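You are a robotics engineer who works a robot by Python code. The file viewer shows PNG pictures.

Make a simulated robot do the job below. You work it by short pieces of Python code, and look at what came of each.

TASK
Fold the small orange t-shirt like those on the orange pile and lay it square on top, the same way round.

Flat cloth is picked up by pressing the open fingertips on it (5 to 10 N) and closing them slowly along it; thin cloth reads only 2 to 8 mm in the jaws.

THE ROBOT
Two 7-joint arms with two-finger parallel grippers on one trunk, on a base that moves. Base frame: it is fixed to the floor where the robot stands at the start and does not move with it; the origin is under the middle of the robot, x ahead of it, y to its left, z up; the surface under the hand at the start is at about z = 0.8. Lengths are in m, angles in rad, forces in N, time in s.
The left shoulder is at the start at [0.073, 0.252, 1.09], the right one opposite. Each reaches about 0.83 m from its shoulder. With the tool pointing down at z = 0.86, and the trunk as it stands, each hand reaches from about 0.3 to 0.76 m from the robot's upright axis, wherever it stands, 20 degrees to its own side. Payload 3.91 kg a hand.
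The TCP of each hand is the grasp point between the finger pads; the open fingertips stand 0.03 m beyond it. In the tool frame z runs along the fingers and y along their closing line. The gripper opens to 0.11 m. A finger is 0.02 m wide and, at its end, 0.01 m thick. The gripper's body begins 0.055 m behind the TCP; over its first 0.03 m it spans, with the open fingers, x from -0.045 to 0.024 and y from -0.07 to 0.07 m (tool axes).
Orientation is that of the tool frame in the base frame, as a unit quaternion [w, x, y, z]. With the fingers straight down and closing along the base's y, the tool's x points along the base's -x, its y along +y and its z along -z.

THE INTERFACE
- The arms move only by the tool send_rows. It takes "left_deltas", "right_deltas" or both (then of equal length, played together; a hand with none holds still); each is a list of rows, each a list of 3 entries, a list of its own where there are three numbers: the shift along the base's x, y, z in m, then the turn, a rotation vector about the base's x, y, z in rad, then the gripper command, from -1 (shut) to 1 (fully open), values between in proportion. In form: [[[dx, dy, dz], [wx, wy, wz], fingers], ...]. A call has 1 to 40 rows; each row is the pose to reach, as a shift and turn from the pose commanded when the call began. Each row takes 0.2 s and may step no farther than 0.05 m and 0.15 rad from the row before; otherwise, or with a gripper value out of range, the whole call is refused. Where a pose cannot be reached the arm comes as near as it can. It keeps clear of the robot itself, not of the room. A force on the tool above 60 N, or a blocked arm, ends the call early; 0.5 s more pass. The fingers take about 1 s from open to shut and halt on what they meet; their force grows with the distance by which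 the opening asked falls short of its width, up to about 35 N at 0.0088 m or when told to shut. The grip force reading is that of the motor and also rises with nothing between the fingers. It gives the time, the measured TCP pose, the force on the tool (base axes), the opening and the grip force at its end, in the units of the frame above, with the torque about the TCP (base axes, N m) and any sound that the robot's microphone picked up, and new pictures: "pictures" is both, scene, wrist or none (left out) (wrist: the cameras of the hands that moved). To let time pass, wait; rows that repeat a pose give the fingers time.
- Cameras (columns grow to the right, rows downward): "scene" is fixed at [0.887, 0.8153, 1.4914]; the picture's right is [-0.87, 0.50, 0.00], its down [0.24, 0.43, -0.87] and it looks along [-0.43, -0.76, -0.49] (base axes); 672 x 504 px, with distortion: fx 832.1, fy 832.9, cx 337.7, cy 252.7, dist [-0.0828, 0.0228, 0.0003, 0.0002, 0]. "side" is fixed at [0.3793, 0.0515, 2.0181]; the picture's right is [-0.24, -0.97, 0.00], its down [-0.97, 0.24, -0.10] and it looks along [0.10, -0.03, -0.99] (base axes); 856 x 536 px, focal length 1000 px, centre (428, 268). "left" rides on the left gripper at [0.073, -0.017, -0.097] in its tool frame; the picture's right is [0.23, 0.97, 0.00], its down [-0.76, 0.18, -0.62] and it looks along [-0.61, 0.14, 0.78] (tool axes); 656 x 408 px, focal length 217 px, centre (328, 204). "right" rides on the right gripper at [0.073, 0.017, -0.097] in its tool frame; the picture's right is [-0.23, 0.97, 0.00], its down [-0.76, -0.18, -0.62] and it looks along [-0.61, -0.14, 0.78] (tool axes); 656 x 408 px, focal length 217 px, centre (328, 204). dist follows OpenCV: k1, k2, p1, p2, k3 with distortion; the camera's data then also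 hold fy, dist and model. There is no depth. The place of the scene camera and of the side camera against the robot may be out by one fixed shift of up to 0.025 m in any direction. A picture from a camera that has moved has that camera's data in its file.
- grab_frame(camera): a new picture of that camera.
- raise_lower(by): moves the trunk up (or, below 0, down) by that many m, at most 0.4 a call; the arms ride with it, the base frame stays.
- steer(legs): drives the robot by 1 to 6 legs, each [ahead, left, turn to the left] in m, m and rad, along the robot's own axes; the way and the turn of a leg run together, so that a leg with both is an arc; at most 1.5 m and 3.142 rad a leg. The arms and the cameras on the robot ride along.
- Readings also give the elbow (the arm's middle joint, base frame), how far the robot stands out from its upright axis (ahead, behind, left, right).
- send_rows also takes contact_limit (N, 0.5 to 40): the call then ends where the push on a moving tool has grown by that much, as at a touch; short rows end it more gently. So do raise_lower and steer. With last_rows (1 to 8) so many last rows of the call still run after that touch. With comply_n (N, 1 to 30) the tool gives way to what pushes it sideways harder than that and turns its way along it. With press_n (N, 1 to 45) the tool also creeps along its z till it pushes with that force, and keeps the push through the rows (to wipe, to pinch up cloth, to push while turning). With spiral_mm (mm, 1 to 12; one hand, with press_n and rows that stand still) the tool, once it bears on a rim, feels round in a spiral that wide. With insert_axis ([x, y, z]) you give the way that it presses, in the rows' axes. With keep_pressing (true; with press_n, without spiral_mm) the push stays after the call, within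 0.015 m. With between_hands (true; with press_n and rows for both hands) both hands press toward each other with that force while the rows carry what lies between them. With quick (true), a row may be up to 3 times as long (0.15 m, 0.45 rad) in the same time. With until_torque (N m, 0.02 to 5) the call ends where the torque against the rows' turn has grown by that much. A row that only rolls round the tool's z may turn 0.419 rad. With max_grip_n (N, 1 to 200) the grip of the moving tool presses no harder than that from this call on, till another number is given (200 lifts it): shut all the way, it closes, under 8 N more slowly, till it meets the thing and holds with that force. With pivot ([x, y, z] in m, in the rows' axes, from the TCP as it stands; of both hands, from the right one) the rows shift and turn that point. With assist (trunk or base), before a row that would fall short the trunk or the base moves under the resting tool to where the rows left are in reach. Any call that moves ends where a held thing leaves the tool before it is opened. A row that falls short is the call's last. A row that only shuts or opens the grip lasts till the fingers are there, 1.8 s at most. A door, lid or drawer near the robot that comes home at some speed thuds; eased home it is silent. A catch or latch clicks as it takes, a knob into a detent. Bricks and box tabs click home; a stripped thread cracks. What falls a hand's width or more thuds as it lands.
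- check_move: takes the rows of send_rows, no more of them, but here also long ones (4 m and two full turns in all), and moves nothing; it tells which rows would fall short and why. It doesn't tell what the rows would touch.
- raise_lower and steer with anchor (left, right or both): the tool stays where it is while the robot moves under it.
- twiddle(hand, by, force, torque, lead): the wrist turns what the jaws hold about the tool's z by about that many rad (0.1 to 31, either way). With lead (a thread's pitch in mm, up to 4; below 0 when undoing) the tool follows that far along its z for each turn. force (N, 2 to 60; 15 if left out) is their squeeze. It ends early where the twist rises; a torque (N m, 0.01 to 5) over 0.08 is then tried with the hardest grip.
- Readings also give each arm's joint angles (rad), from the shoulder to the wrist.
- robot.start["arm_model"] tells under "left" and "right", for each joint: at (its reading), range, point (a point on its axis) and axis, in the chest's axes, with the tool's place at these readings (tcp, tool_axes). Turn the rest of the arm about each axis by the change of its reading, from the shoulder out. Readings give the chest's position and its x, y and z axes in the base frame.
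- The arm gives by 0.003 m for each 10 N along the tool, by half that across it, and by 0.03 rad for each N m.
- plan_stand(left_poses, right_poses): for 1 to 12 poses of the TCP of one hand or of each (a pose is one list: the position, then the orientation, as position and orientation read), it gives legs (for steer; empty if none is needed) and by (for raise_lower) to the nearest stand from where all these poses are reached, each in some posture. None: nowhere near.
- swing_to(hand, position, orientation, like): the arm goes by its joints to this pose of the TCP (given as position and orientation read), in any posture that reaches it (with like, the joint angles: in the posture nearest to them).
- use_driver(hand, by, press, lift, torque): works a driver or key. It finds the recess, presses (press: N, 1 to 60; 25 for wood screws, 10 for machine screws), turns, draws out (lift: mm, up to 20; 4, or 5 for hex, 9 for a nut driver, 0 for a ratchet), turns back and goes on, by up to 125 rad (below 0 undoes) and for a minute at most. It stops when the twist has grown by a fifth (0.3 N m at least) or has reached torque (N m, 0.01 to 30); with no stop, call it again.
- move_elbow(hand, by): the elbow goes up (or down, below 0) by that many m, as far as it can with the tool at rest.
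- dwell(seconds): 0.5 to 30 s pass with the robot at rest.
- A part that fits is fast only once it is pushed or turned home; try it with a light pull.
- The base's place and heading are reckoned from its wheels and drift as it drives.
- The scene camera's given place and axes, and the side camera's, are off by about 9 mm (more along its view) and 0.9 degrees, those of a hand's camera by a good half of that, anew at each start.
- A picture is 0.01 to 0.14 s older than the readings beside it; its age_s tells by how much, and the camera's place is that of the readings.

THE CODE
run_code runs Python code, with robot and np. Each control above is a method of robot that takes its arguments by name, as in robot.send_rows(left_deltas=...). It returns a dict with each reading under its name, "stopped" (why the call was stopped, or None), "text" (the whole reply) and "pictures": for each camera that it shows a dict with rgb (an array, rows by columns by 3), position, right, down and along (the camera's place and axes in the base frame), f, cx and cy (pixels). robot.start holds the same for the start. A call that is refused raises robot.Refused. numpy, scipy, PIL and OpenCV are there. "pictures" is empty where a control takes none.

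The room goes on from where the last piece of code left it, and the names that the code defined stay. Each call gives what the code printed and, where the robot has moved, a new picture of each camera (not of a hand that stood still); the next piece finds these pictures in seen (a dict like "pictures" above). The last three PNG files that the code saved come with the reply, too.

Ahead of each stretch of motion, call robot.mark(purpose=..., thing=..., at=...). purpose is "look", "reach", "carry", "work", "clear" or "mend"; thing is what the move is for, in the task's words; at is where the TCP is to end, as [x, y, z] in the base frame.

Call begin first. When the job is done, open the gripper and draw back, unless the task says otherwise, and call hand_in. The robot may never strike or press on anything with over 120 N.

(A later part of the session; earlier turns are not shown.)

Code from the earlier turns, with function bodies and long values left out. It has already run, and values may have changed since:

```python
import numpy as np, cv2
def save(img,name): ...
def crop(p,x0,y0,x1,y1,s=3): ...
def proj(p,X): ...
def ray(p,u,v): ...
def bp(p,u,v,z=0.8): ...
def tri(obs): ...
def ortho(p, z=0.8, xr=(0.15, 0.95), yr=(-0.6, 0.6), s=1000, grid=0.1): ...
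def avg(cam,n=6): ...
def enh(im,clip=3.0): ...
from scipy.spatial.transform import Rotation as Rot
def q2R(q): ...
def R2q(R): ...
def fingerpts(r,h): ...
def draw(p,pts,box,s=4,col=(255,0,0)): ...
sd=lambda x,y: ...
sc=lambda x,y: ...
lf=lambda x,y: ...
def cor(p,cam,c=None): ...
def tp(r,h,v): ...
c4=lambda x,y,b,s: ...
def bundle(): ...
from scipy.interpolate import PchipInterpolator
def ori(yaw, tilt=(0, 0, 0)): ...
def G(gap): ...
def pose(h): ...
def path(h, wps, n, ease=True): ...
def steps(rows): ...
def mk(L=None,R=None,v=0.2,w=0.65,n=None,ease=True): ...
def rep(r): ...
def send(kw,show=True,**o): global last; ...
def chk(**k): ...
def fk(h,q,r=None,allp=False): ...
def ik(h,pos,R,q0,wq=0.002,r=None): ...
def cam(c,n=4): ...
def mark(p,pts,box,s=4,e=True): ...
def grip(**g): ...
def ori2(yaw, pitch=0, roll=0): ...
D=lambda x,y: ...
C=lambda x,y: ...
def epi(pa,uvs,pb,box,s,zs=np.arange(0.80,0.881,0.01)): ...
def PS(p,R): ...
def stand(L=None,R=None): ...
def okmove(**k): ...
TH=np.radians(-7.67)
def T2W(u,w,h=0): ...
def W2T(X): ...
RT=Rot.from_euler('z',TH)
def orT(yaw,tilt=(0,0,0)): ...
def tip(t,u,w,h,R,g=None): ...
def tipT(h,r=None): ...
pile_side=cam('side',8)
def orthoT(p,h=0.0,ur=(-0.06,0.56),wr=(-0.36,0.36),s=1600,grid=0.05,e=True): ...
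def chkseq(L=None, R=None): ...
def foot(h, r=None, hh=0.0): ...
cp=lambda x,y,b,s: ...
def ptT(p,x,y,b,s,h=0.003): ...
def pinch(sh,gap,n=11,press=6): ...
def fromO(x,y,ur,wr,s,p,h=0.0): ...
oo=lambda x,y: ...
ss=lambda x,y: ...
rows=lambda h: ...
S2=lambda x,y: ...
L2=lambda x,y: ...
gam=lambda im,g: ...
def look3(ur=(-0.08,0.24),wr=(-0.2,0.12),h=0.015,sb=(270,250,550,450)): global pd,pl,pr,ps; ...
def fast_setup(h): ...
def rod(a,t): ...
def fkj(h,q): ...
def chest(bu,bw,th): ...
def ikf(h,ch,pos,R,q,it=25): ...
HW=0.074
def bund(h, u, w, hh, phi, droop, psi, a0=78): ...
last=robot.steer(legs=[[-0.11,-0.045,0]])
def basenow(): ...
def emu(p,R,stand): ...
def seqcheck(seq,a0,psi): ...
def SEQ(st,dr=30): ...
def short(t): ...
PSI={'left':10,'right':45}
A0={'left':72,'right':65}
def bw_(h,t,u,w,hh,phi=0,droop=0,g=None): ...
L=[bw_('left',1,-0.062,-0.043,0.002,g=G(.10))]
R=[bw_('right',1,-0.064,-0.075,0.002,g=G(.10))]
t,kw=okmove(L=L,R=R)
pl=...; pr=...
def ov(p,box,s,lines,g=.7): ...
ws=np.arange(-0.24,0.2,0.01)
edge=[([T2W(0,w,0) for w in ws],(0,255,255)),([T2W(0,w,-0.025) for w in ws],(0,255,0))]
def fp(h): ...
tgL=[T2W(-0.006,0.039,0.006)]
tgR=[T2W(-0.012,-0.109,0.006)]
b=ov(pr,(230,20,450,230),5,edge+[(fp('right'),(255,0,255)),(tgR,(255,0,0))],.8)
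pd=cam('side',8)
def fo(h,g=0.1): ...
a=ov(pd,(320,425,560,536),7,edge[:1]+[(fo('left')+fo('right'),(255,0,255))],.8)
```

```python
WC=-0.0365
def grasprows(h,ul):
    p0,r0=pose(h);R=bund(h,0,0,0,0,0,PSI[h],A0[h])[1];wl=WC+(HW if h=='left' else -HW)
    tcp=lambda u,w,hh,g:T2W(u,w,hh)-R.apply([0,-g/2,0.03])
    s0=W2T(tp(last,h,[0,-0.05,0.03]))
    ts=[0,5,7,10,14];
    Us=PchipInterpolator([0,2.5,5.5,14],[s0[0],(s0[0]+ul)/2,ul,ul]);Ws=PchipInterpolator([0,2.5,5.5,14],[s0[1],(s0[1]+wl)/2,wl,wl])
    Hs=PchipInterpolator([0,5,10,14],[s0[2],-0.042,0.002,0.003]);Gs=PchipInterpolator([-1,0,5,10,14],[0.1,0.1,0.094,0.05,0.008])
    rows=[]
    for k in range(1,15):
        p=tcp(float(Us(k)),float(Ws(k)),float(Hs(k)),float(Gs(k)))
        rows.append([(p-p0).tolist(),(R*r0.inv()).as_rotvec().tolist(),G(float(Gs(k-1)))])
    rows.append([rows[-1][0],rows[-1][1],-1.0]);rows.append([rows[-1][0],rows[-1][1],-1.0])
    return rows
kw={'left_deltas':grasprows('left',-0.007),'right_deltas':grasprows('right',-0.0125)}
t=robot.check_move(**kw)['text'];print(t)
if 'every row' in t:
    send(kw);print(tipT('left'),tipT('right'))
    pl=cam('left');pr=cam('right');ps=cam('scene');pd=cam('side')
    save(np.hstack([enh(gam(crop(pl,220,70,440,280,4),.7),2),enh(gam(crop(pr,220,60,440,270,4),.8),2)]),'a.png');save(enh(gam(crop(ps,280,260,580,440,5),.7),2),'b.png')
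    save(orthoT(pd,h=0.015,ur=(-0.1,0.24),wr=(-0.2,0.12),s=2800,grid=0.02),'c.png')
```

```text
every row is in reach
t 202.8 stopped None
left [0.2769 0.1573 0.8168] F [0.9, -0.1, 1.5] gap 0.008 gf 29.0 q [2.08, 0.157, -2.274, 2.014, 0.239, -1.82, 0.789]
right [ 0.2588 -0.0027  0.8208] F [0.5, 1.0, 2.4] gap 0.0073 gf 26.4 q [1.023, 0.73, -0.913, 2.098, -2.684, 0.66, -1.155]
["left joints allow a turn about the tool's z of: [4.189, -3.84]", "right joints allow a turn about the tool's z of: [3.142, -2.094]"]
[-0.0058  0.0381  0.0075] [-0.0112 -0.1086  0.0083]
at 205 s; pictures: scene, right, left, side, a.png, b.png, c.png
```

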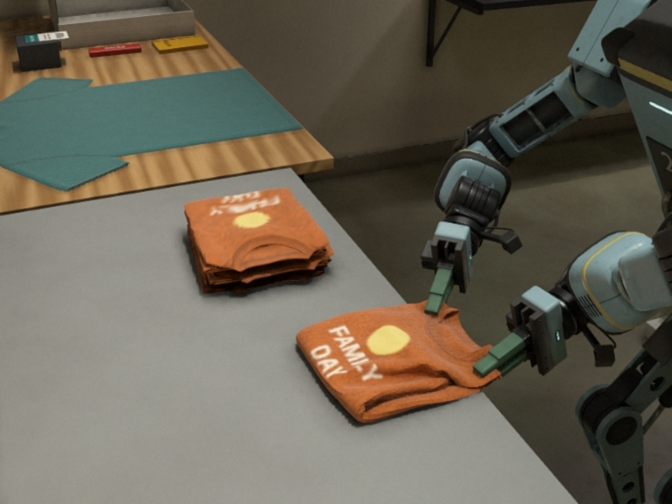

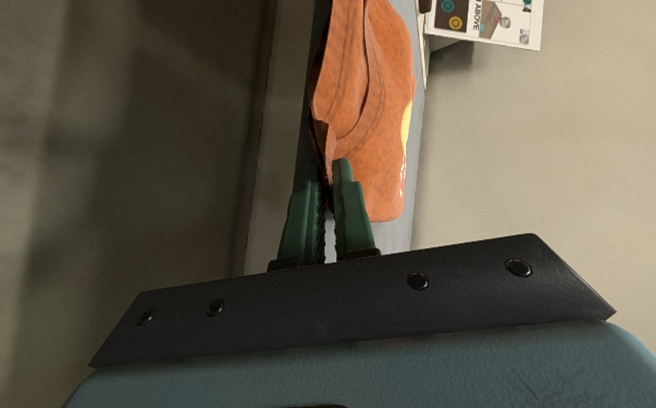

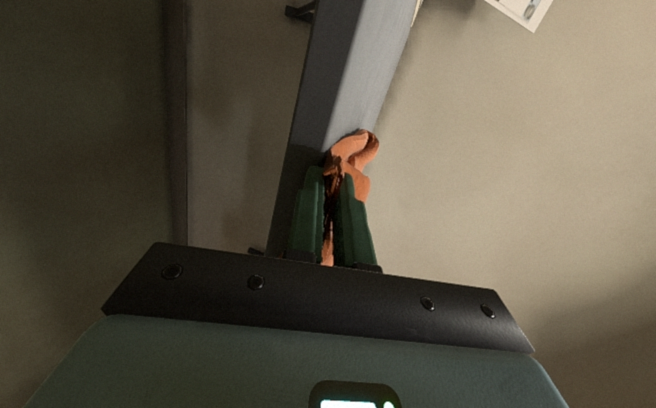

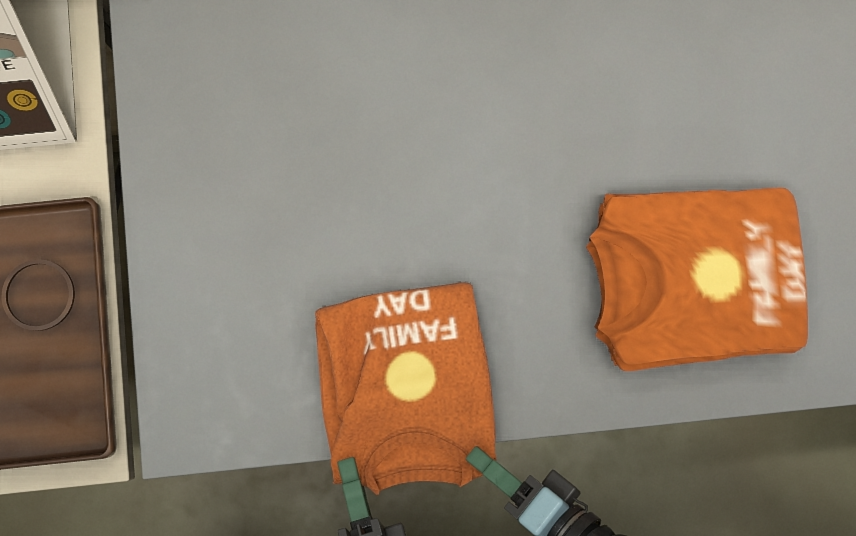

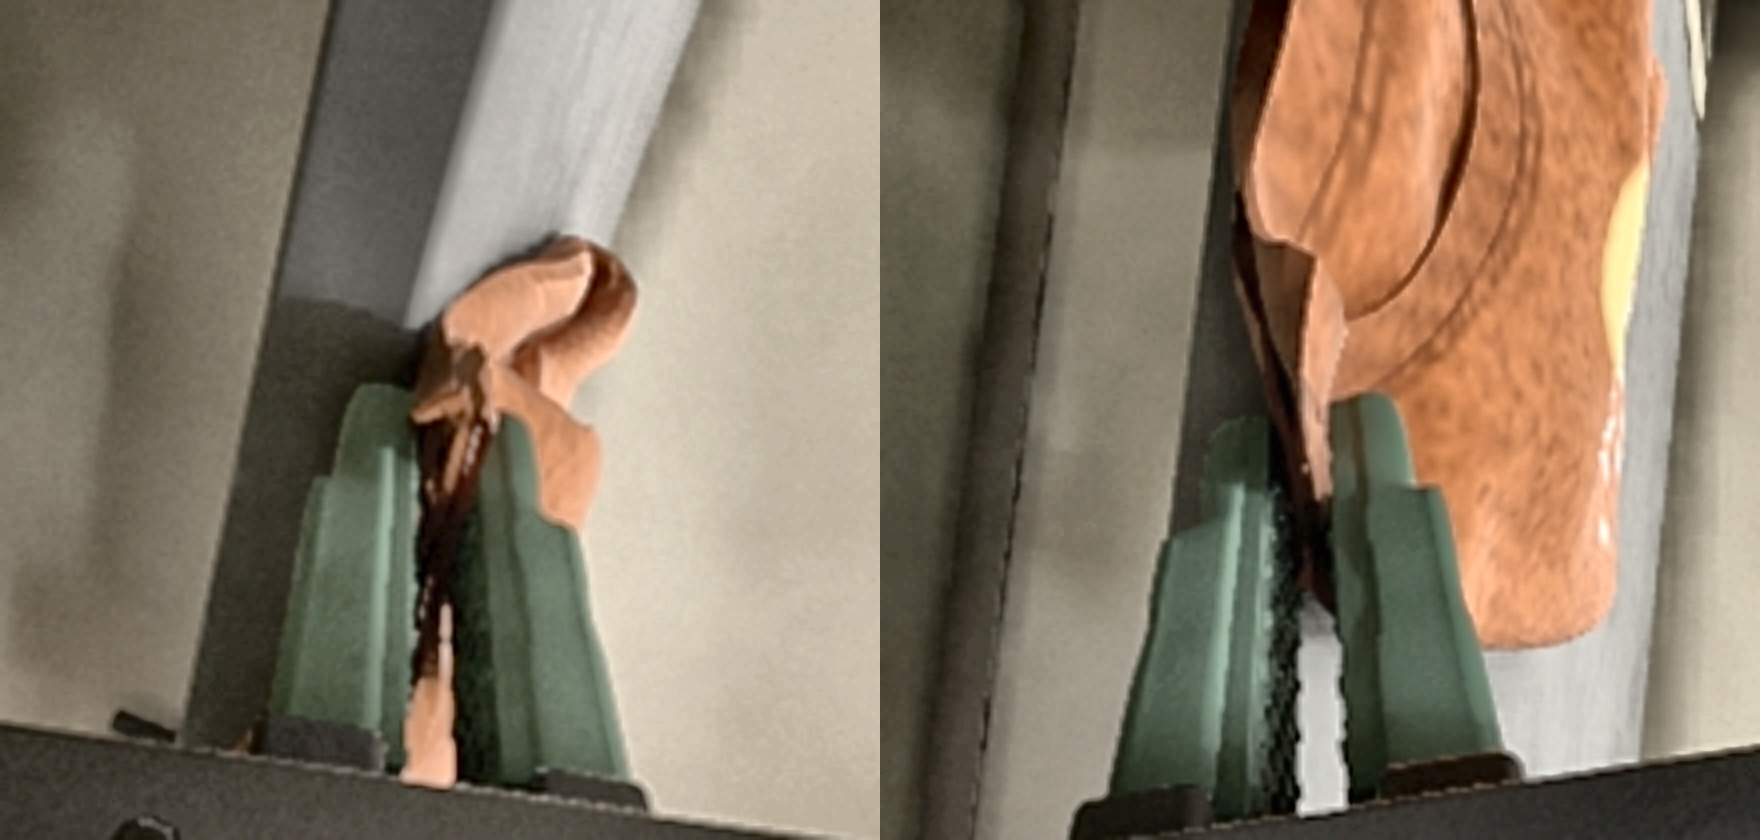

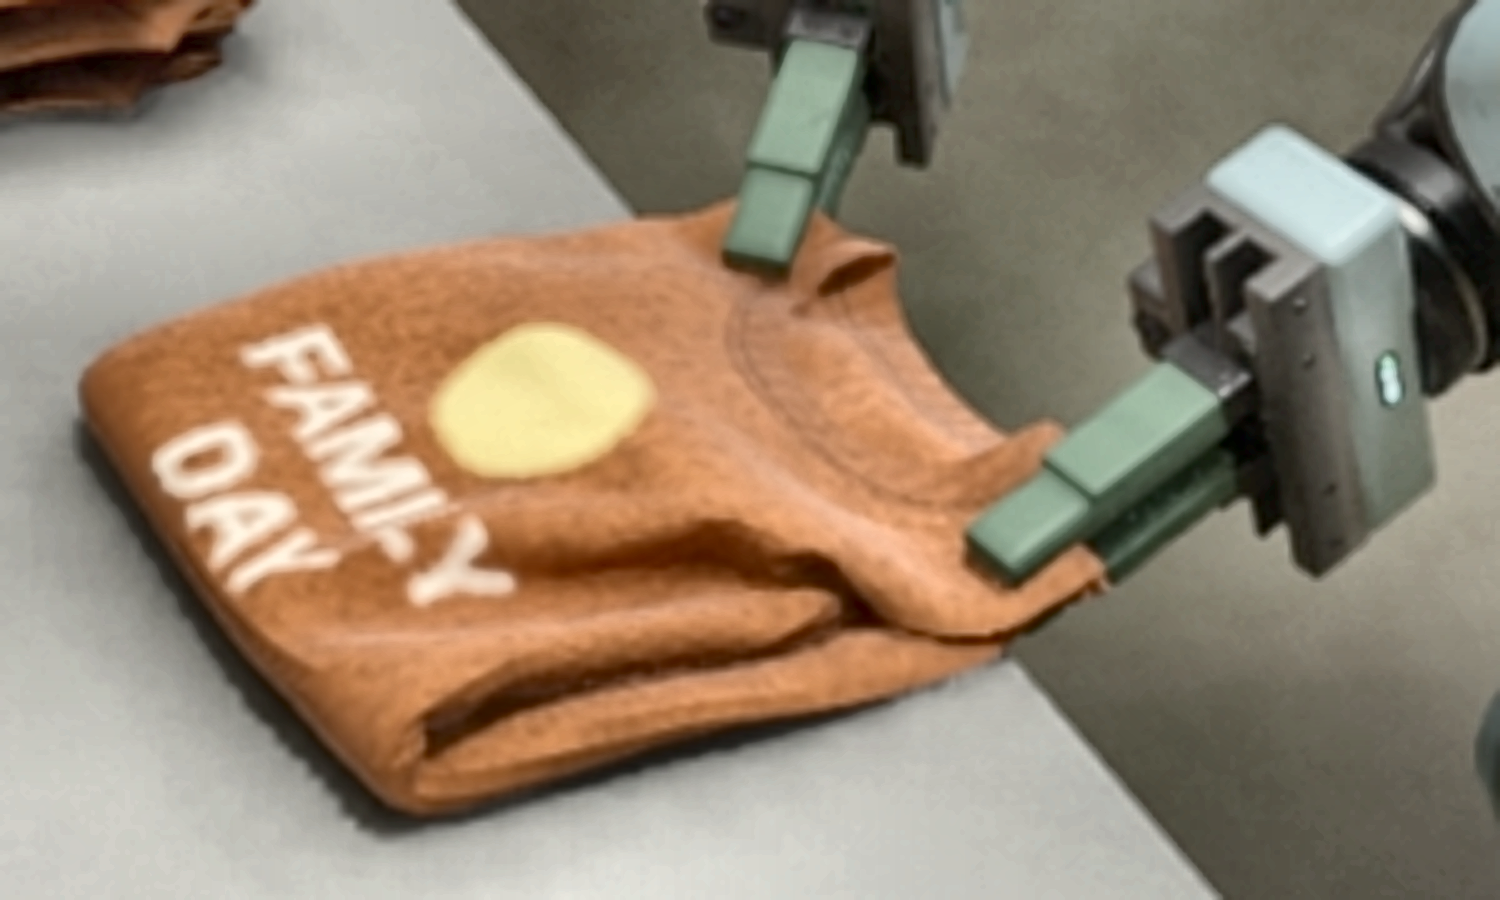

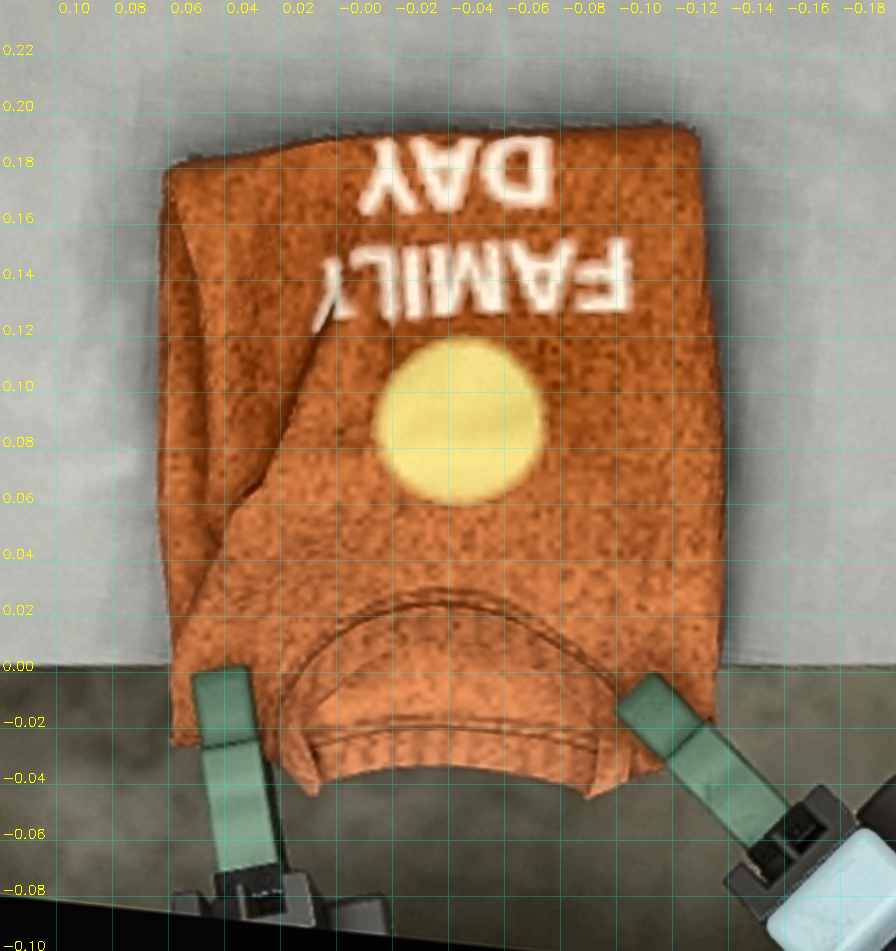

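```python
tl,tr=tipT('left'),tipT('right');MID=(tl+tr)/2
REL={h:(RT.inv()*pose(h)[1],tipT(h)-MID) for h in('left','right')}
def bpose(h,u,w,hh,phi,droop):
    B=RT*Rot.from_euler('z',phi,degrees=True)*Rot.from_euler('y',droop,degrees=True)
    R=B*REL[h][0];p=T2W(u,w,hh)+B.apply(REL[h][1])
    return p-R.apply([0,0,0.03]),R
def both(wps,g=None,stand=None):
    return {k:[(x[0],)+emu(*bpose(h,*x[1:6]),stand)+((x[6] if len(x)>6 else g),) for x in wps] for k,h in(('L','left'),('R','right'))}
print(MID)
wp=both([(0.3,0.008,MID[1],0.08,0,10),(0.65,0.065,MID[1],0.17,0,22),(1,0.12,MID[1],0.25,0,30)])
t,kw=okmove(**wp,v=0.13);print(t,len(kw['left_deltas']))
if 'every row' in t:
    robot.mark(purpose='carry',thing='folded orange t-shirt to the top of the orange pile',at=bpose('left',0.175,-0.314,0.066,-92,4)[0].tolist())
    send(kw);print(tipT('left'),tipT('right'))
    pl=cam('left');pr=cam('right');ps=cam('scene');pd=cam('side')
    save(np.hstack([enh(gam(pl['rgb'],.7),2),enh(gam(pr['rgb'],.8),2)]),'a.png');save(enh(gam(crop(ps,160,60,560,440,3),.7),2),'b.png')
```

```text
[-0.0085  -0.03525  0.0079 ]
every row is in reach 17
t 208.4 stopped None
left [0.4118 0.139  1.0702] F [0.5, -0.1, -0.5] gap 0.008 gf 28.8 q [2.505, 0.288, -1.759, 1.504, 1.222, -1.436, -0.22]
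right [ 0.3949 -0.0213  1.0706] F [-0.2, 0.5, 0.0] gap 0.007 gf 26.0 q [1.873, 0.435, -0.815, 1.426, -1.735, 1.375, -1.288]
["left joints allow a turn about the tool's z of: [2.793, -4.189]", "right joints allow a turn about the tool's z of: [4.363, -1.571]"]
[0.1219 0.0379 0.248 ] [ 0.1174 -0.109   0.25  ]
at 210 s; pictures: scene, right, left, side, a.png, b.png
```

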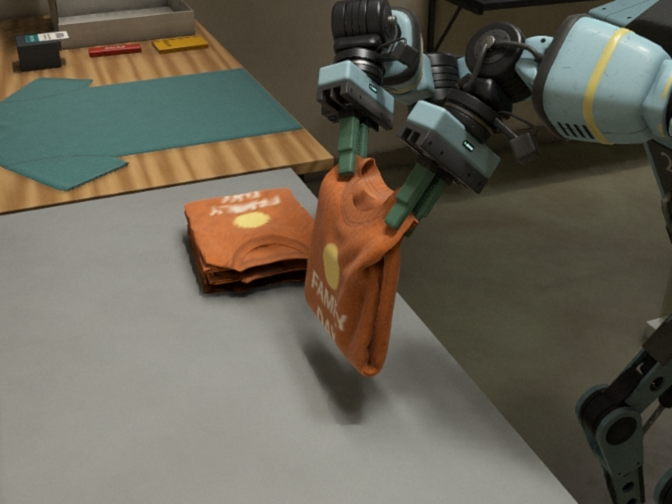

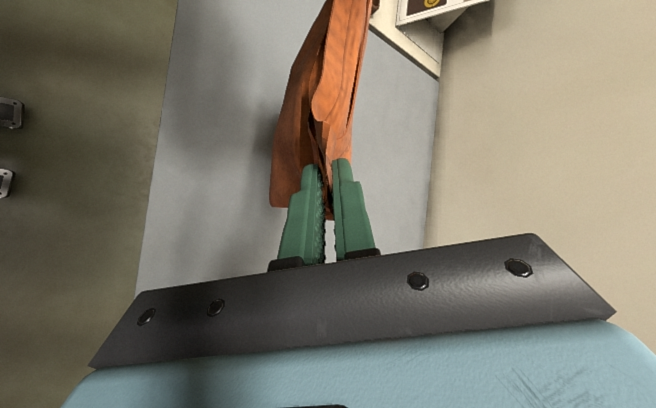

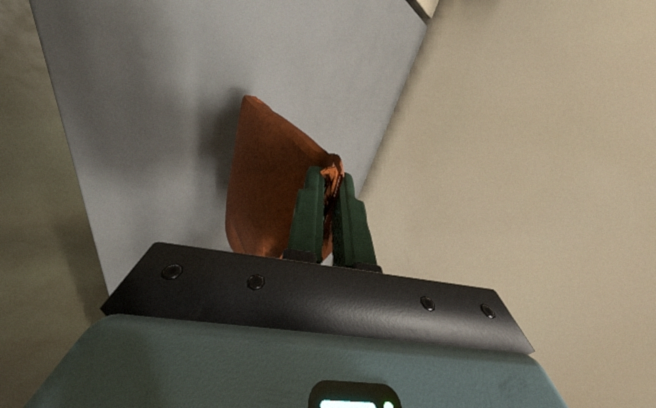

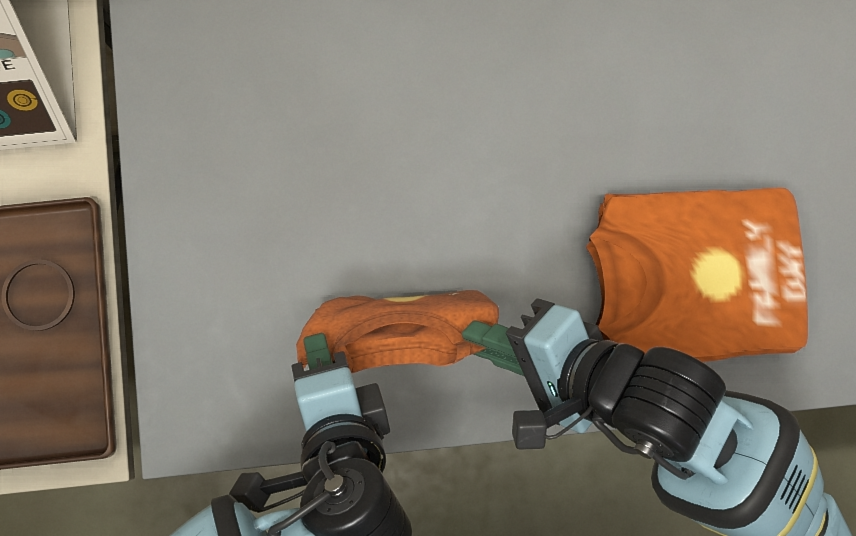

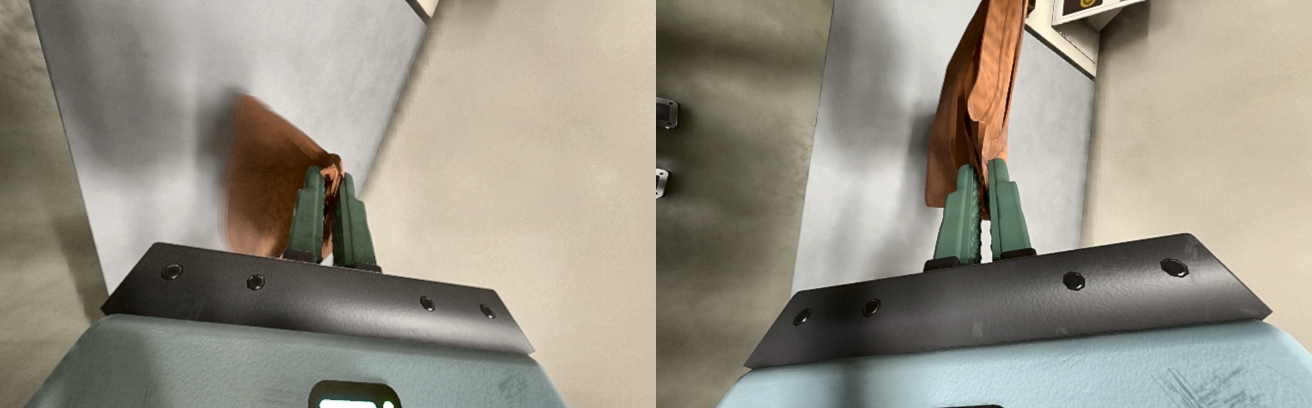

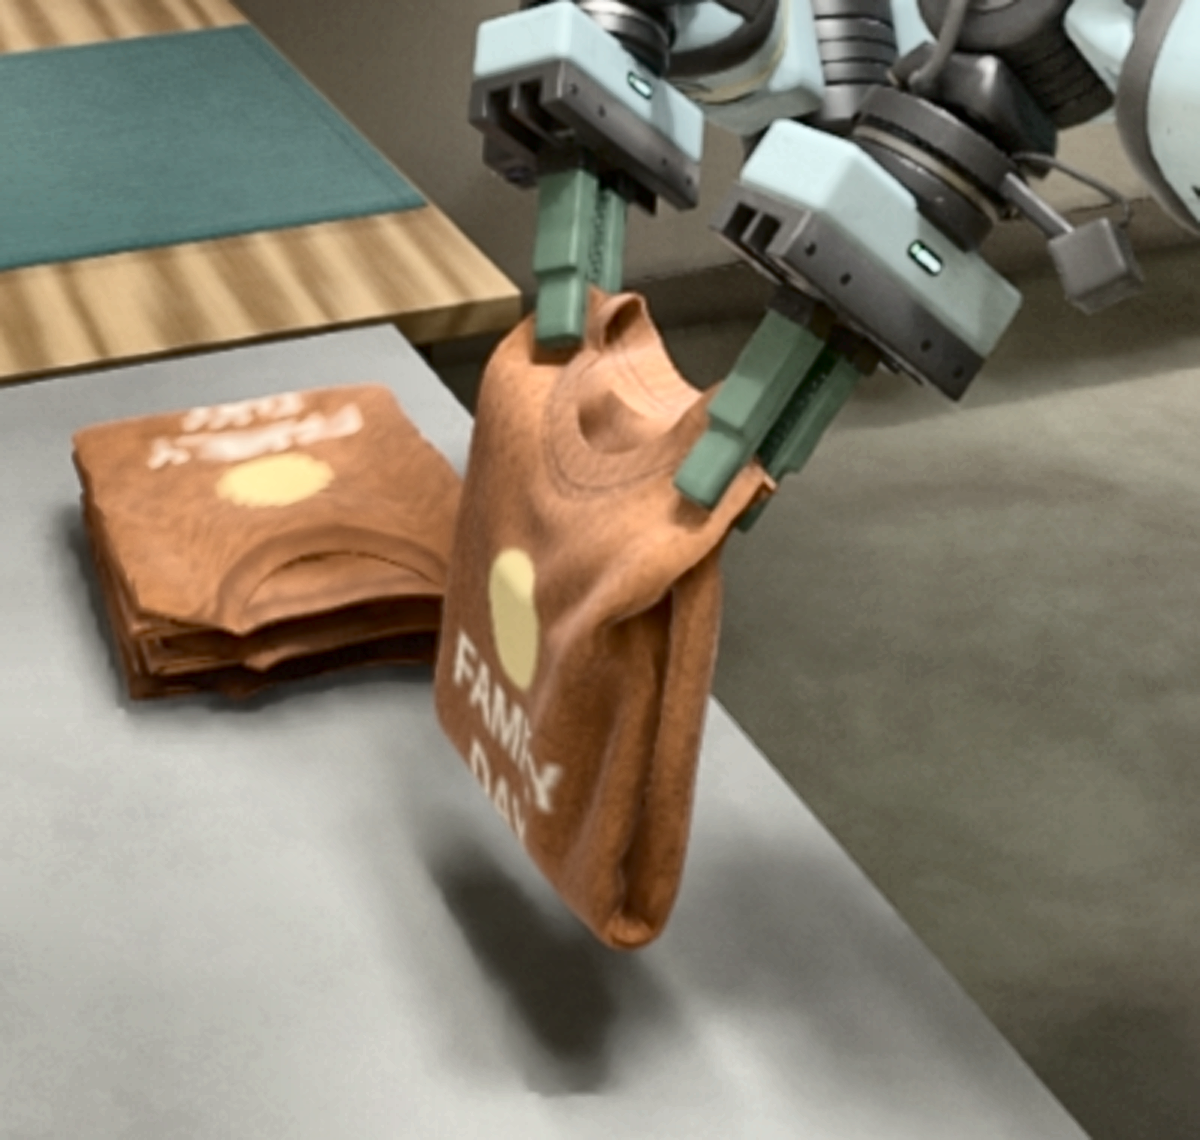

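```python
pl=cam('left',1);pr=cam('right',1);ps=cam('scene',1)
save(np.hstack([enh(gam(crop(pl,200,70,380,270,4),.7),2),enh(gam(crop(pr,220,40,400,240,4),.8),2)]),'a.png');save(enh(gam(crop(ps,280,230,430,400,6),.7),2),'b.png')
def seq2(seq):
    kw={}
    for h in('left','right'):
        p0,r0=pose(h);pp,rp=p0,r0;rows=[]
        for (u,w,hh,phi,dr,st,ns) in seq:
            p,R=emu(*bpose(h,u,w,hh,phi,dr),st)
            for k in range(1,ns+1):
                s=k/ns;pi=pp+(p-pp)*s;Ri=Rot.from_rotvec((R*rp.inv()).as_rotvec()*s)*rp
                rows.append([(pi-p0).tolist(),(Ri*r0.inv()).as_rotvec().tolist(),-1.0])
            pp,rp=p,R
        kw[h+'_deltas']=rows
    return robot.check_move(**kw)['text']
def S2(st,dr=30,w0=-0.51):
    return [(0.172,w0,0.285,-92,dr,st,10),(0.172,w0+0.005,0.25,-92,dr,st,2),(0.173,-0.42,0.18,-92,22,st,4),(0.175,-0.314,0.066,-92,4,st,6),(0.175,-0.265,0.075,-92,4,st,3),(0.175,-0.24,0.14,-92,4,st,3)]
for st in [(-0.30,-0.02,-34),(-0.30,-0.04,-30),(-0.30,-0.06,-25),(-0.30,-0.04,-34),(-0.30,-0.08,-22),(-0.32,-0.05,-30)]:
    print(st,short(seq2(S2(st)))[:300])
```

```text
(-0.3, -0.02, -34) OK
(-0.3, -0.04, -30) OK
(-0.3, -0.06, -25) left 10, 11 the arm would meet the robot's body 0.011 m and 0.052 rad
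(-0.3, -0.04, -34) OK
(-0.3, -0.08, -22) left 10, 11 the arm would meet the robot's body 0.012 m and 0.052 rad | right 28 the arm would meet the robot's body 0.02 m and 0.0 rad
(-0.32, -0.05, -30) OK
at 210 s; pictures: scene, side, a.png, b.png
```

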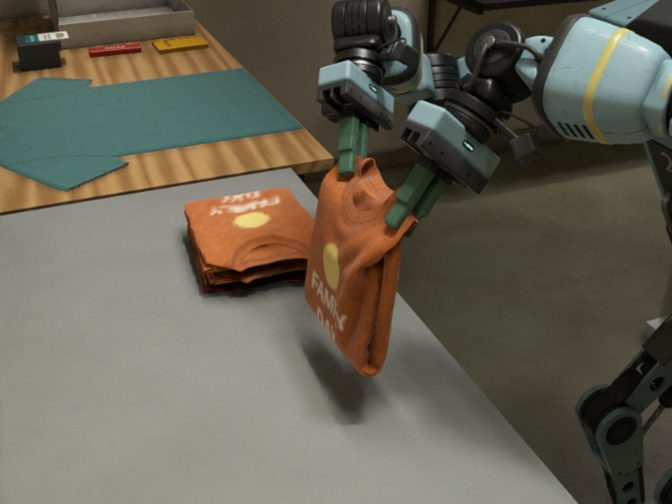

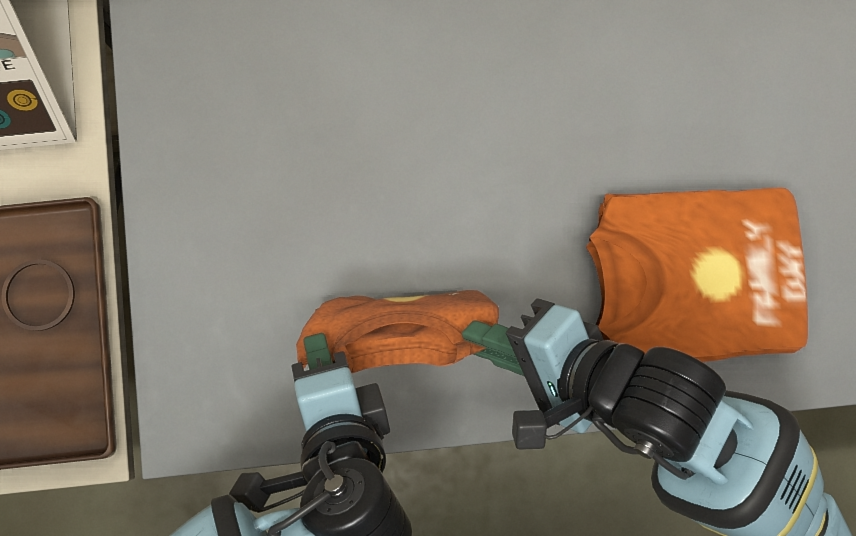

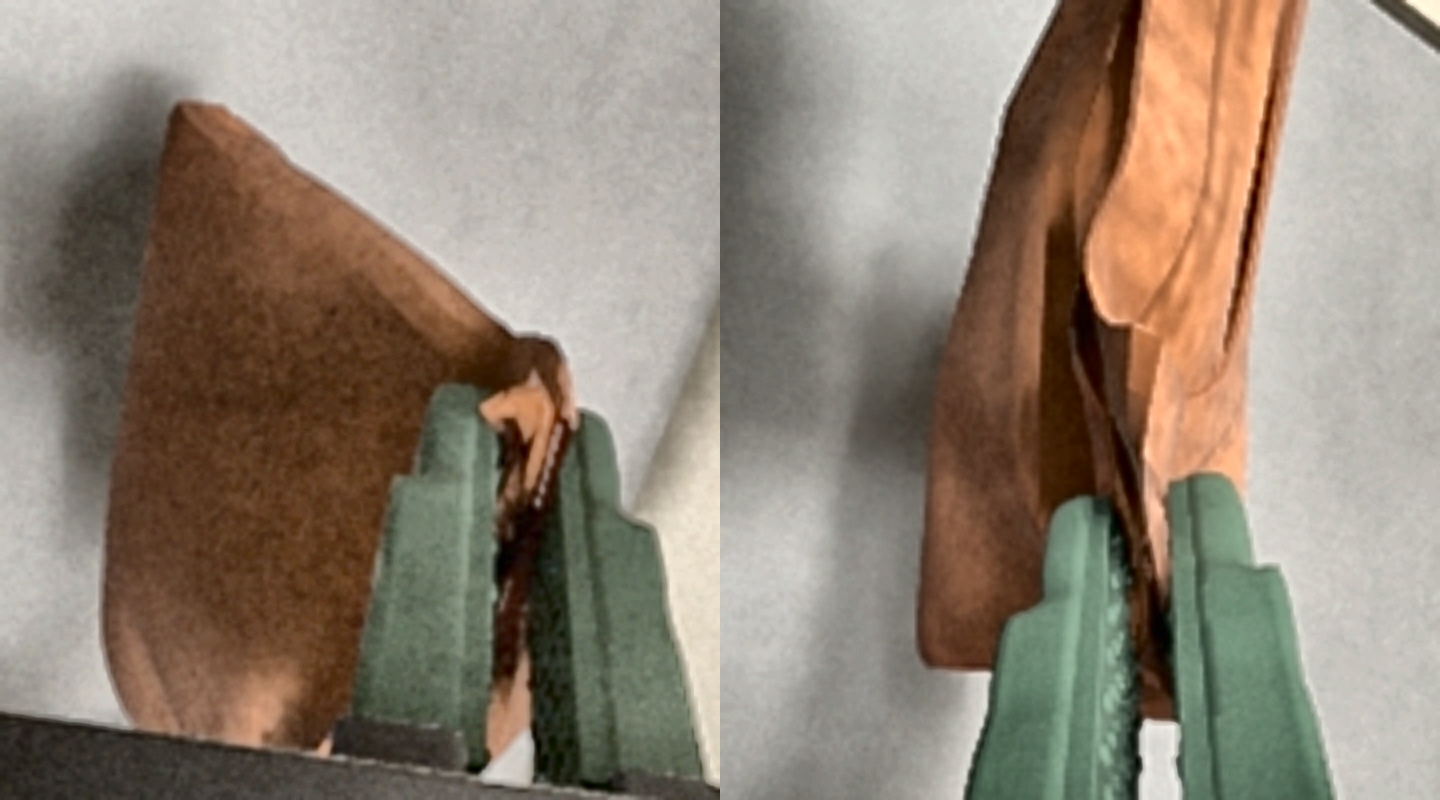

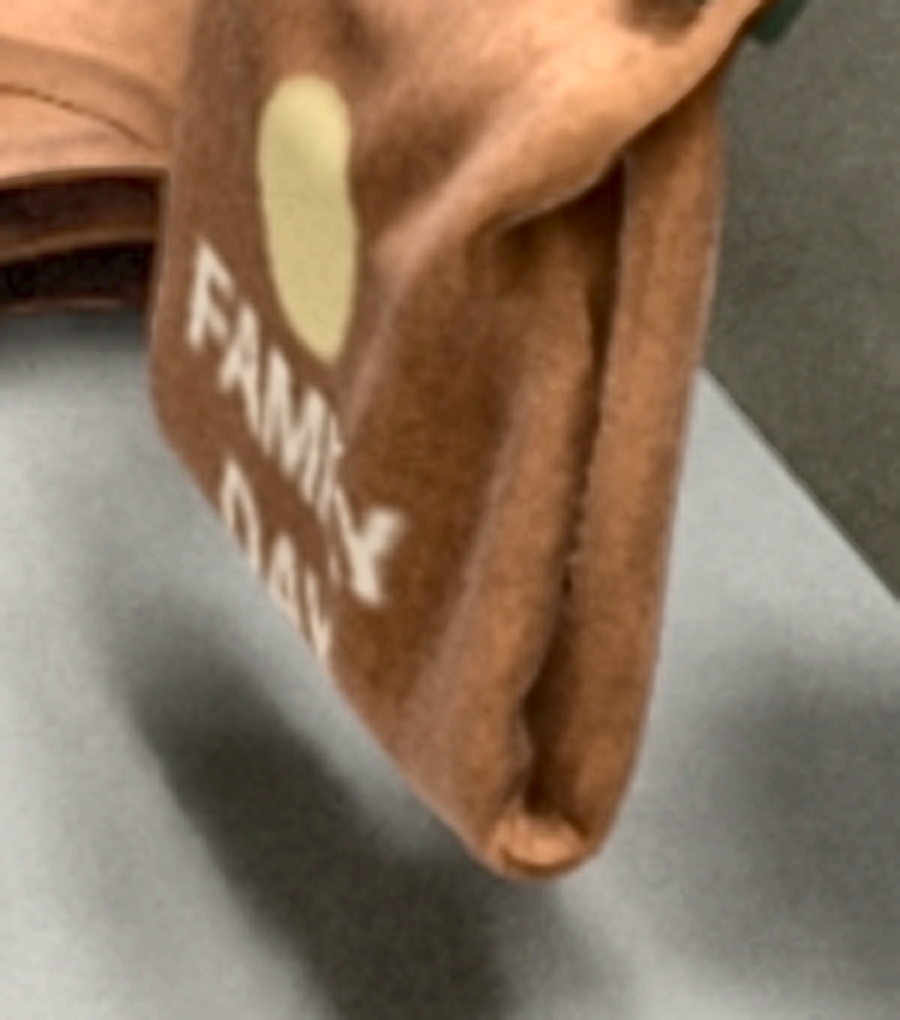

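```python
for nm,obs in [('left corner',[(ps,280+540/6,230+855/6),(pl,200+200/4,70+105/4)]),('right corner',[(ps,280+185/6,230+410/6),(pr,220+(940-720)/4,40+665/4)]),('left corner R',[(ps,280+540/6,230+855/6),(pr,220+(1010-720)/4,40+100/4)])]:
    X,e=tri(obs);print(nm,W2T(X).round(4),e)
print(last['text'])
```

```text
left corner [0.1584 0.0545 0.0644] [array([2. , 1.3]), array([1.7, 2.2])]
right corner [ 0.1597 -0.1382  0.0551] [array([4.7, 1.6]), array([3.8, 2.7])]
left corner R [0.1552 0.0645 0.0721] [array([7.9, 0.4]), array([5.2, 5.4])]
clock: 208.4
left_position: [0.4118, 0.139, 1.0702]
left_orientation: [0.222, 0.665, 0.654, 0.284]
left_ft_force: [0.5, -0.1, -0.5]
left_torque: [-0.04, 0.0, -0.01]
left_finger_gap: 0.008
left_gripper_force: 28.8
left_joint angles: [2.505, 0.288, -1.759, 1.504, 1.222, -1.436, -0.22]
left_elbow: [0.175, 0.4131, 1.2107]
right_position: [0.3949, -0.0213, 1.0706]
right_orientation: [0.025, 0.495, 0.773, 0.395]
right_ft_force: [-0.2, 0.5, 0.0]
right_torque: [-0.14, -0.09, -0.02]
right_finger_gap: 0.007
right_gripper_force: 26.0
right_joint angles: [1.873, 0.435, -0.815, 1.426, -1.735, 1.375, -1.288]
right_elbow: [0.092, -0.2729, 1.0382]
left joints allow a turn about the tool's z of: [2.793, -4.189]
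right joints allow a turn about the tool's z of: [4.363, -1.571]
trunk travel left (down, up): [-0.353, 0.161]
robot x, y, heading: [-0.2366, 0.1437, -0.13]
stands out: [0.68, 0.3, 0.39, 0.45]
chest position: [-0.1832, 0.1376, 1.099]
chest axes: [[0.8543, -0.1085, -0.5083], [0.1259, 0.992, 0.0], [0.5043, -0.064, 0.8612]]
at 210 s; pictures: none, as the robot has not moved
```

```python
ST=(-0.32,-0.045,-30)
print(short(seq2(S2(ST,w0=-0.50))))
# path in the present frame: rigid turn about the tips' midpoint
bn,Rn=basenow();b=T2W(ST[0],ST[1]);b[2]=0;M=Rn*Rot.from_euler('z',TH+np.radians(ST[2])).inv()
goal=W2T(bn+M.apply(T2W(0.173,-0.484,0.288)-b));gphi=-92+np.degrees(M.as_rotvec()[2]);print(goal,gphi)
st0=np.array([0.12,MID[1],0.249])
wps=[(s,)+tuple(st0+(goal-st0)*np.array([s,s,min(1,1.8*s)]))+(gphi*s,30) for s in(0.25,0.5,0.75,1)]
t,kw=okmove(**both(wps),v=0.12,w=0.5);print(t,len(kw['left_deltas']))
if 'every row' in t:
    send(kw);print(tipT('left'),tipT('right'))
    if last['stopped'] is None:
        bn,Rn=basenow();dth=TH+np.radians(ST[2])-Rn.as_rotvec()[2]
        d=(Rn*Rot.from_euler('z',dth/2)).inv().apply(b-bn)*(dth/2)/np.sin(dth/2)
        print('leg',d,dth)
        last=robot.steer(legs=[[float(d[0]),float(d[1]),float(dth)]]);print(last['text'])
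        print(tipT('left'),tipT('right'))
```

```text
OK
[ 0.10605397 -0.18011588  0.288     ] -61.778451336700705
every row is in reach 14
t 213.7 stopped None
left [ 0.4454 -0.0324  1.1081] F [-0.3, 0.1, 0.1] gap 0.0077 gf 28.8 q [2.332, -0.04, -1.442, 0.78, 1.642, -1.07, -1.691]
right [ 0.297  -0.0934  1.1101] F [0.7, 0.1, 0.0] gap 0.007 gf 25.3 q [2.018, 0.623, -0.981, 2.028, -2.224, 1.829, 0.044]
["left joints allow a turn about the tool's z of: [1.222, -4.712]", "right joints allow a turn about the tool's z of: [3.142, -3.316]"]
[ 0.1723 -0.1474  0.2861] [ 0.0414 -0.2127  0.2896]
leg [0.21496466 0.06126991 0.        ] -0.5274655292262639
clock: 216.1
left_position: [0.4899, -0.373, 1.1076]
left_orientation: [0.362, 0.931, -0.02, 0.041]
left_ft_force: [-0.1, 0.3, -0.3]
left_torque: [0.0, 0.15, 0.04]
left_finger_gap: 0.0077
left_gripper_force: 27.7
left_joint angles: [2.332, -0.038, -1.443, 0.787, 1.639, -1.07, -1.686]
left_elbow: [0.4262, 0.0501, 1.1699]
right_position: [0.3308, -0.3527, 1.1103]
right_orientation: [0.301, 0.898, 0.187, 0.26]
right_ft_force: [0.7, -0.4, -0.6]
right_torque: [0.05, 0.05, 0.11]
right_finger_gap: 0.007
right_gripper_force: 25.1
right_joint angles: [2.018, 0.625, -0.979, 2.03, -2.224, 1.827, 0.04]
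right_elbow: [0.012, -0.4351, 1.084]
trunk travel left (down, up): [-0.355, 0.159]
robot x, y, heading: [-0.0127, 0.1179, -0.649]
stands out: [0.73, 0.3, 0.31, 0.5]
chest position: [0.0292, 0.0871, 1.1012]
chest axes: [[0.6879, -0.5201, -0.5063], [0.6031, 0.7976, 0.0], [0.4038, -0.3054, 0.8624]]
[ 0.2526 -0.4839  0.2856] [ 0.1067 -0.476   0.2898]
at 216 s; pictures: scene, right, left, side
```

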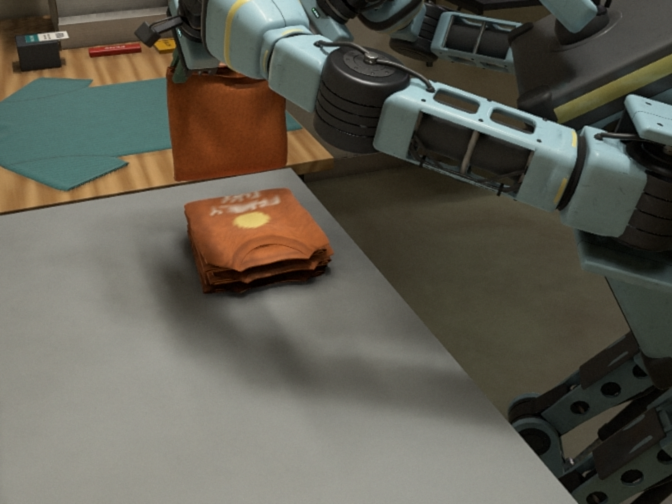

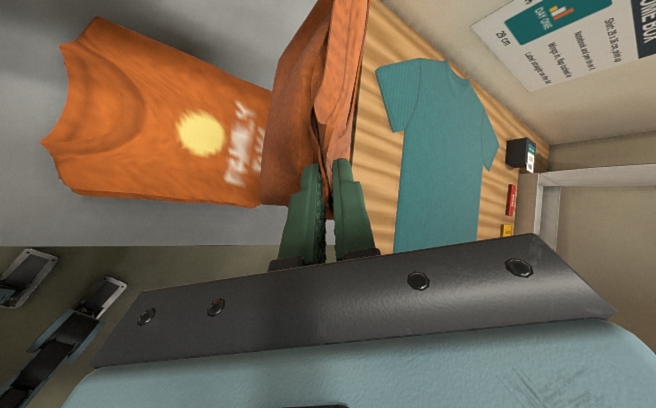

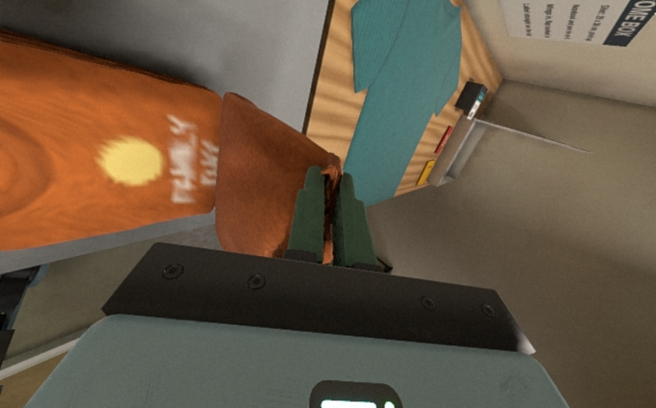

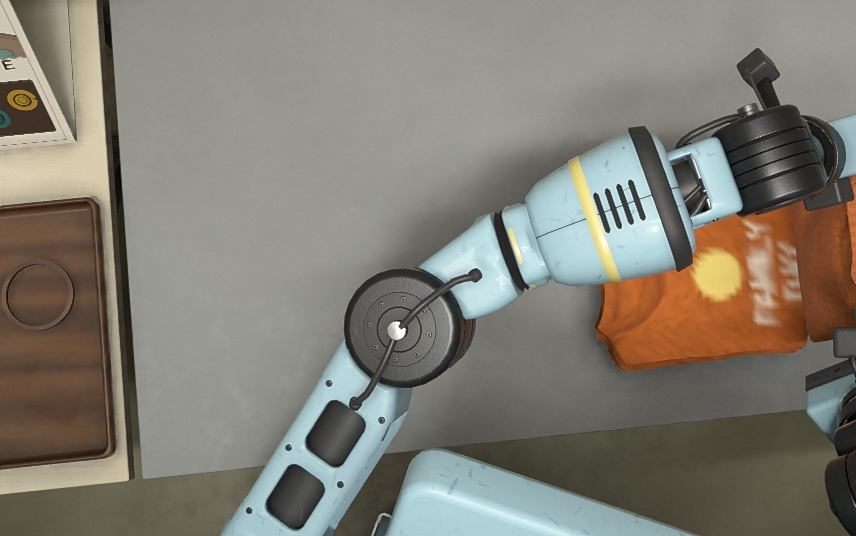

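```python
pl=cam('left');pr=cam('right');ps=cam('scene');pd=cam('side')
def sunc(p,box):
    x0,y0,x1,y1=box;im=p['rgb'][y0:y1,x0:x1].astype(float)
    m=((im[...,1]>0.8*im[...,0])&(im[...,2]<0.72*im[...,1])&(im[...,0]>150)).astype(np.uint8)
    n,lab,stt,cen=cv2.connectedComponentsWithStats(m);k=1+np.argmax(stt[1:,4]);return cen[k]+[x0,y0],stt[k,4]
sl,_=sunc(pl,(90,120,175,200));sr,_=sunc(pr,(165,100,235,170));sd,_=sunc(pile_side,(680,235,750,310));ss,_=sunc(ps,(225,205,280,235))
print(sl,sr,sd,ss)
X,e=tri([(pl,*sl),(pr,*sr)]);print('wrist',W2T(X).round(4),e)
X,e=tri([(pile_side,*sd),(ps,*ss)]);print('fixed',W2T(X).round(4),e)
ur=(0.03,0.33);wr=(-0.58,-0.22)
a=orthoT(pl,h=0.053,ur=ur,wr=wr,s=2400,grid=0.02);b=orthoT(pr,h=0.053,ur=ur,wr=wr,s=2400,grid=0.02);c=orthoT(pile_side,h=0.053,ur=ur,wr=wr,s=2400,grid=0.02);d=orthoT(pd,h=0.053,ur=ur,wr=wr,s=2400,grid=0.02)
save(np.vstack([np.hstack([a,b]),np.hstack([c,d])]),'a.png')
save(enh(gam(crop(ps,130,20,370,310,4),.7),2),'b.png')
```

```text
[131.98317047 161.50488599] [201.01362604 133.63663891] [717.54936402 274.32344034] [251.38352273 219.65340909]
wrist [ 0.1717 -0.4077  0.0543] [array([ 2.2, -0.2]), array([-1.6, -0.2])]
fixed [ 0.1706 -0.416   0.0499] [array([ 0. , -0.2]), array([0.1, 0. ])]
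at 218 s; pictures: a.png, b.png
```

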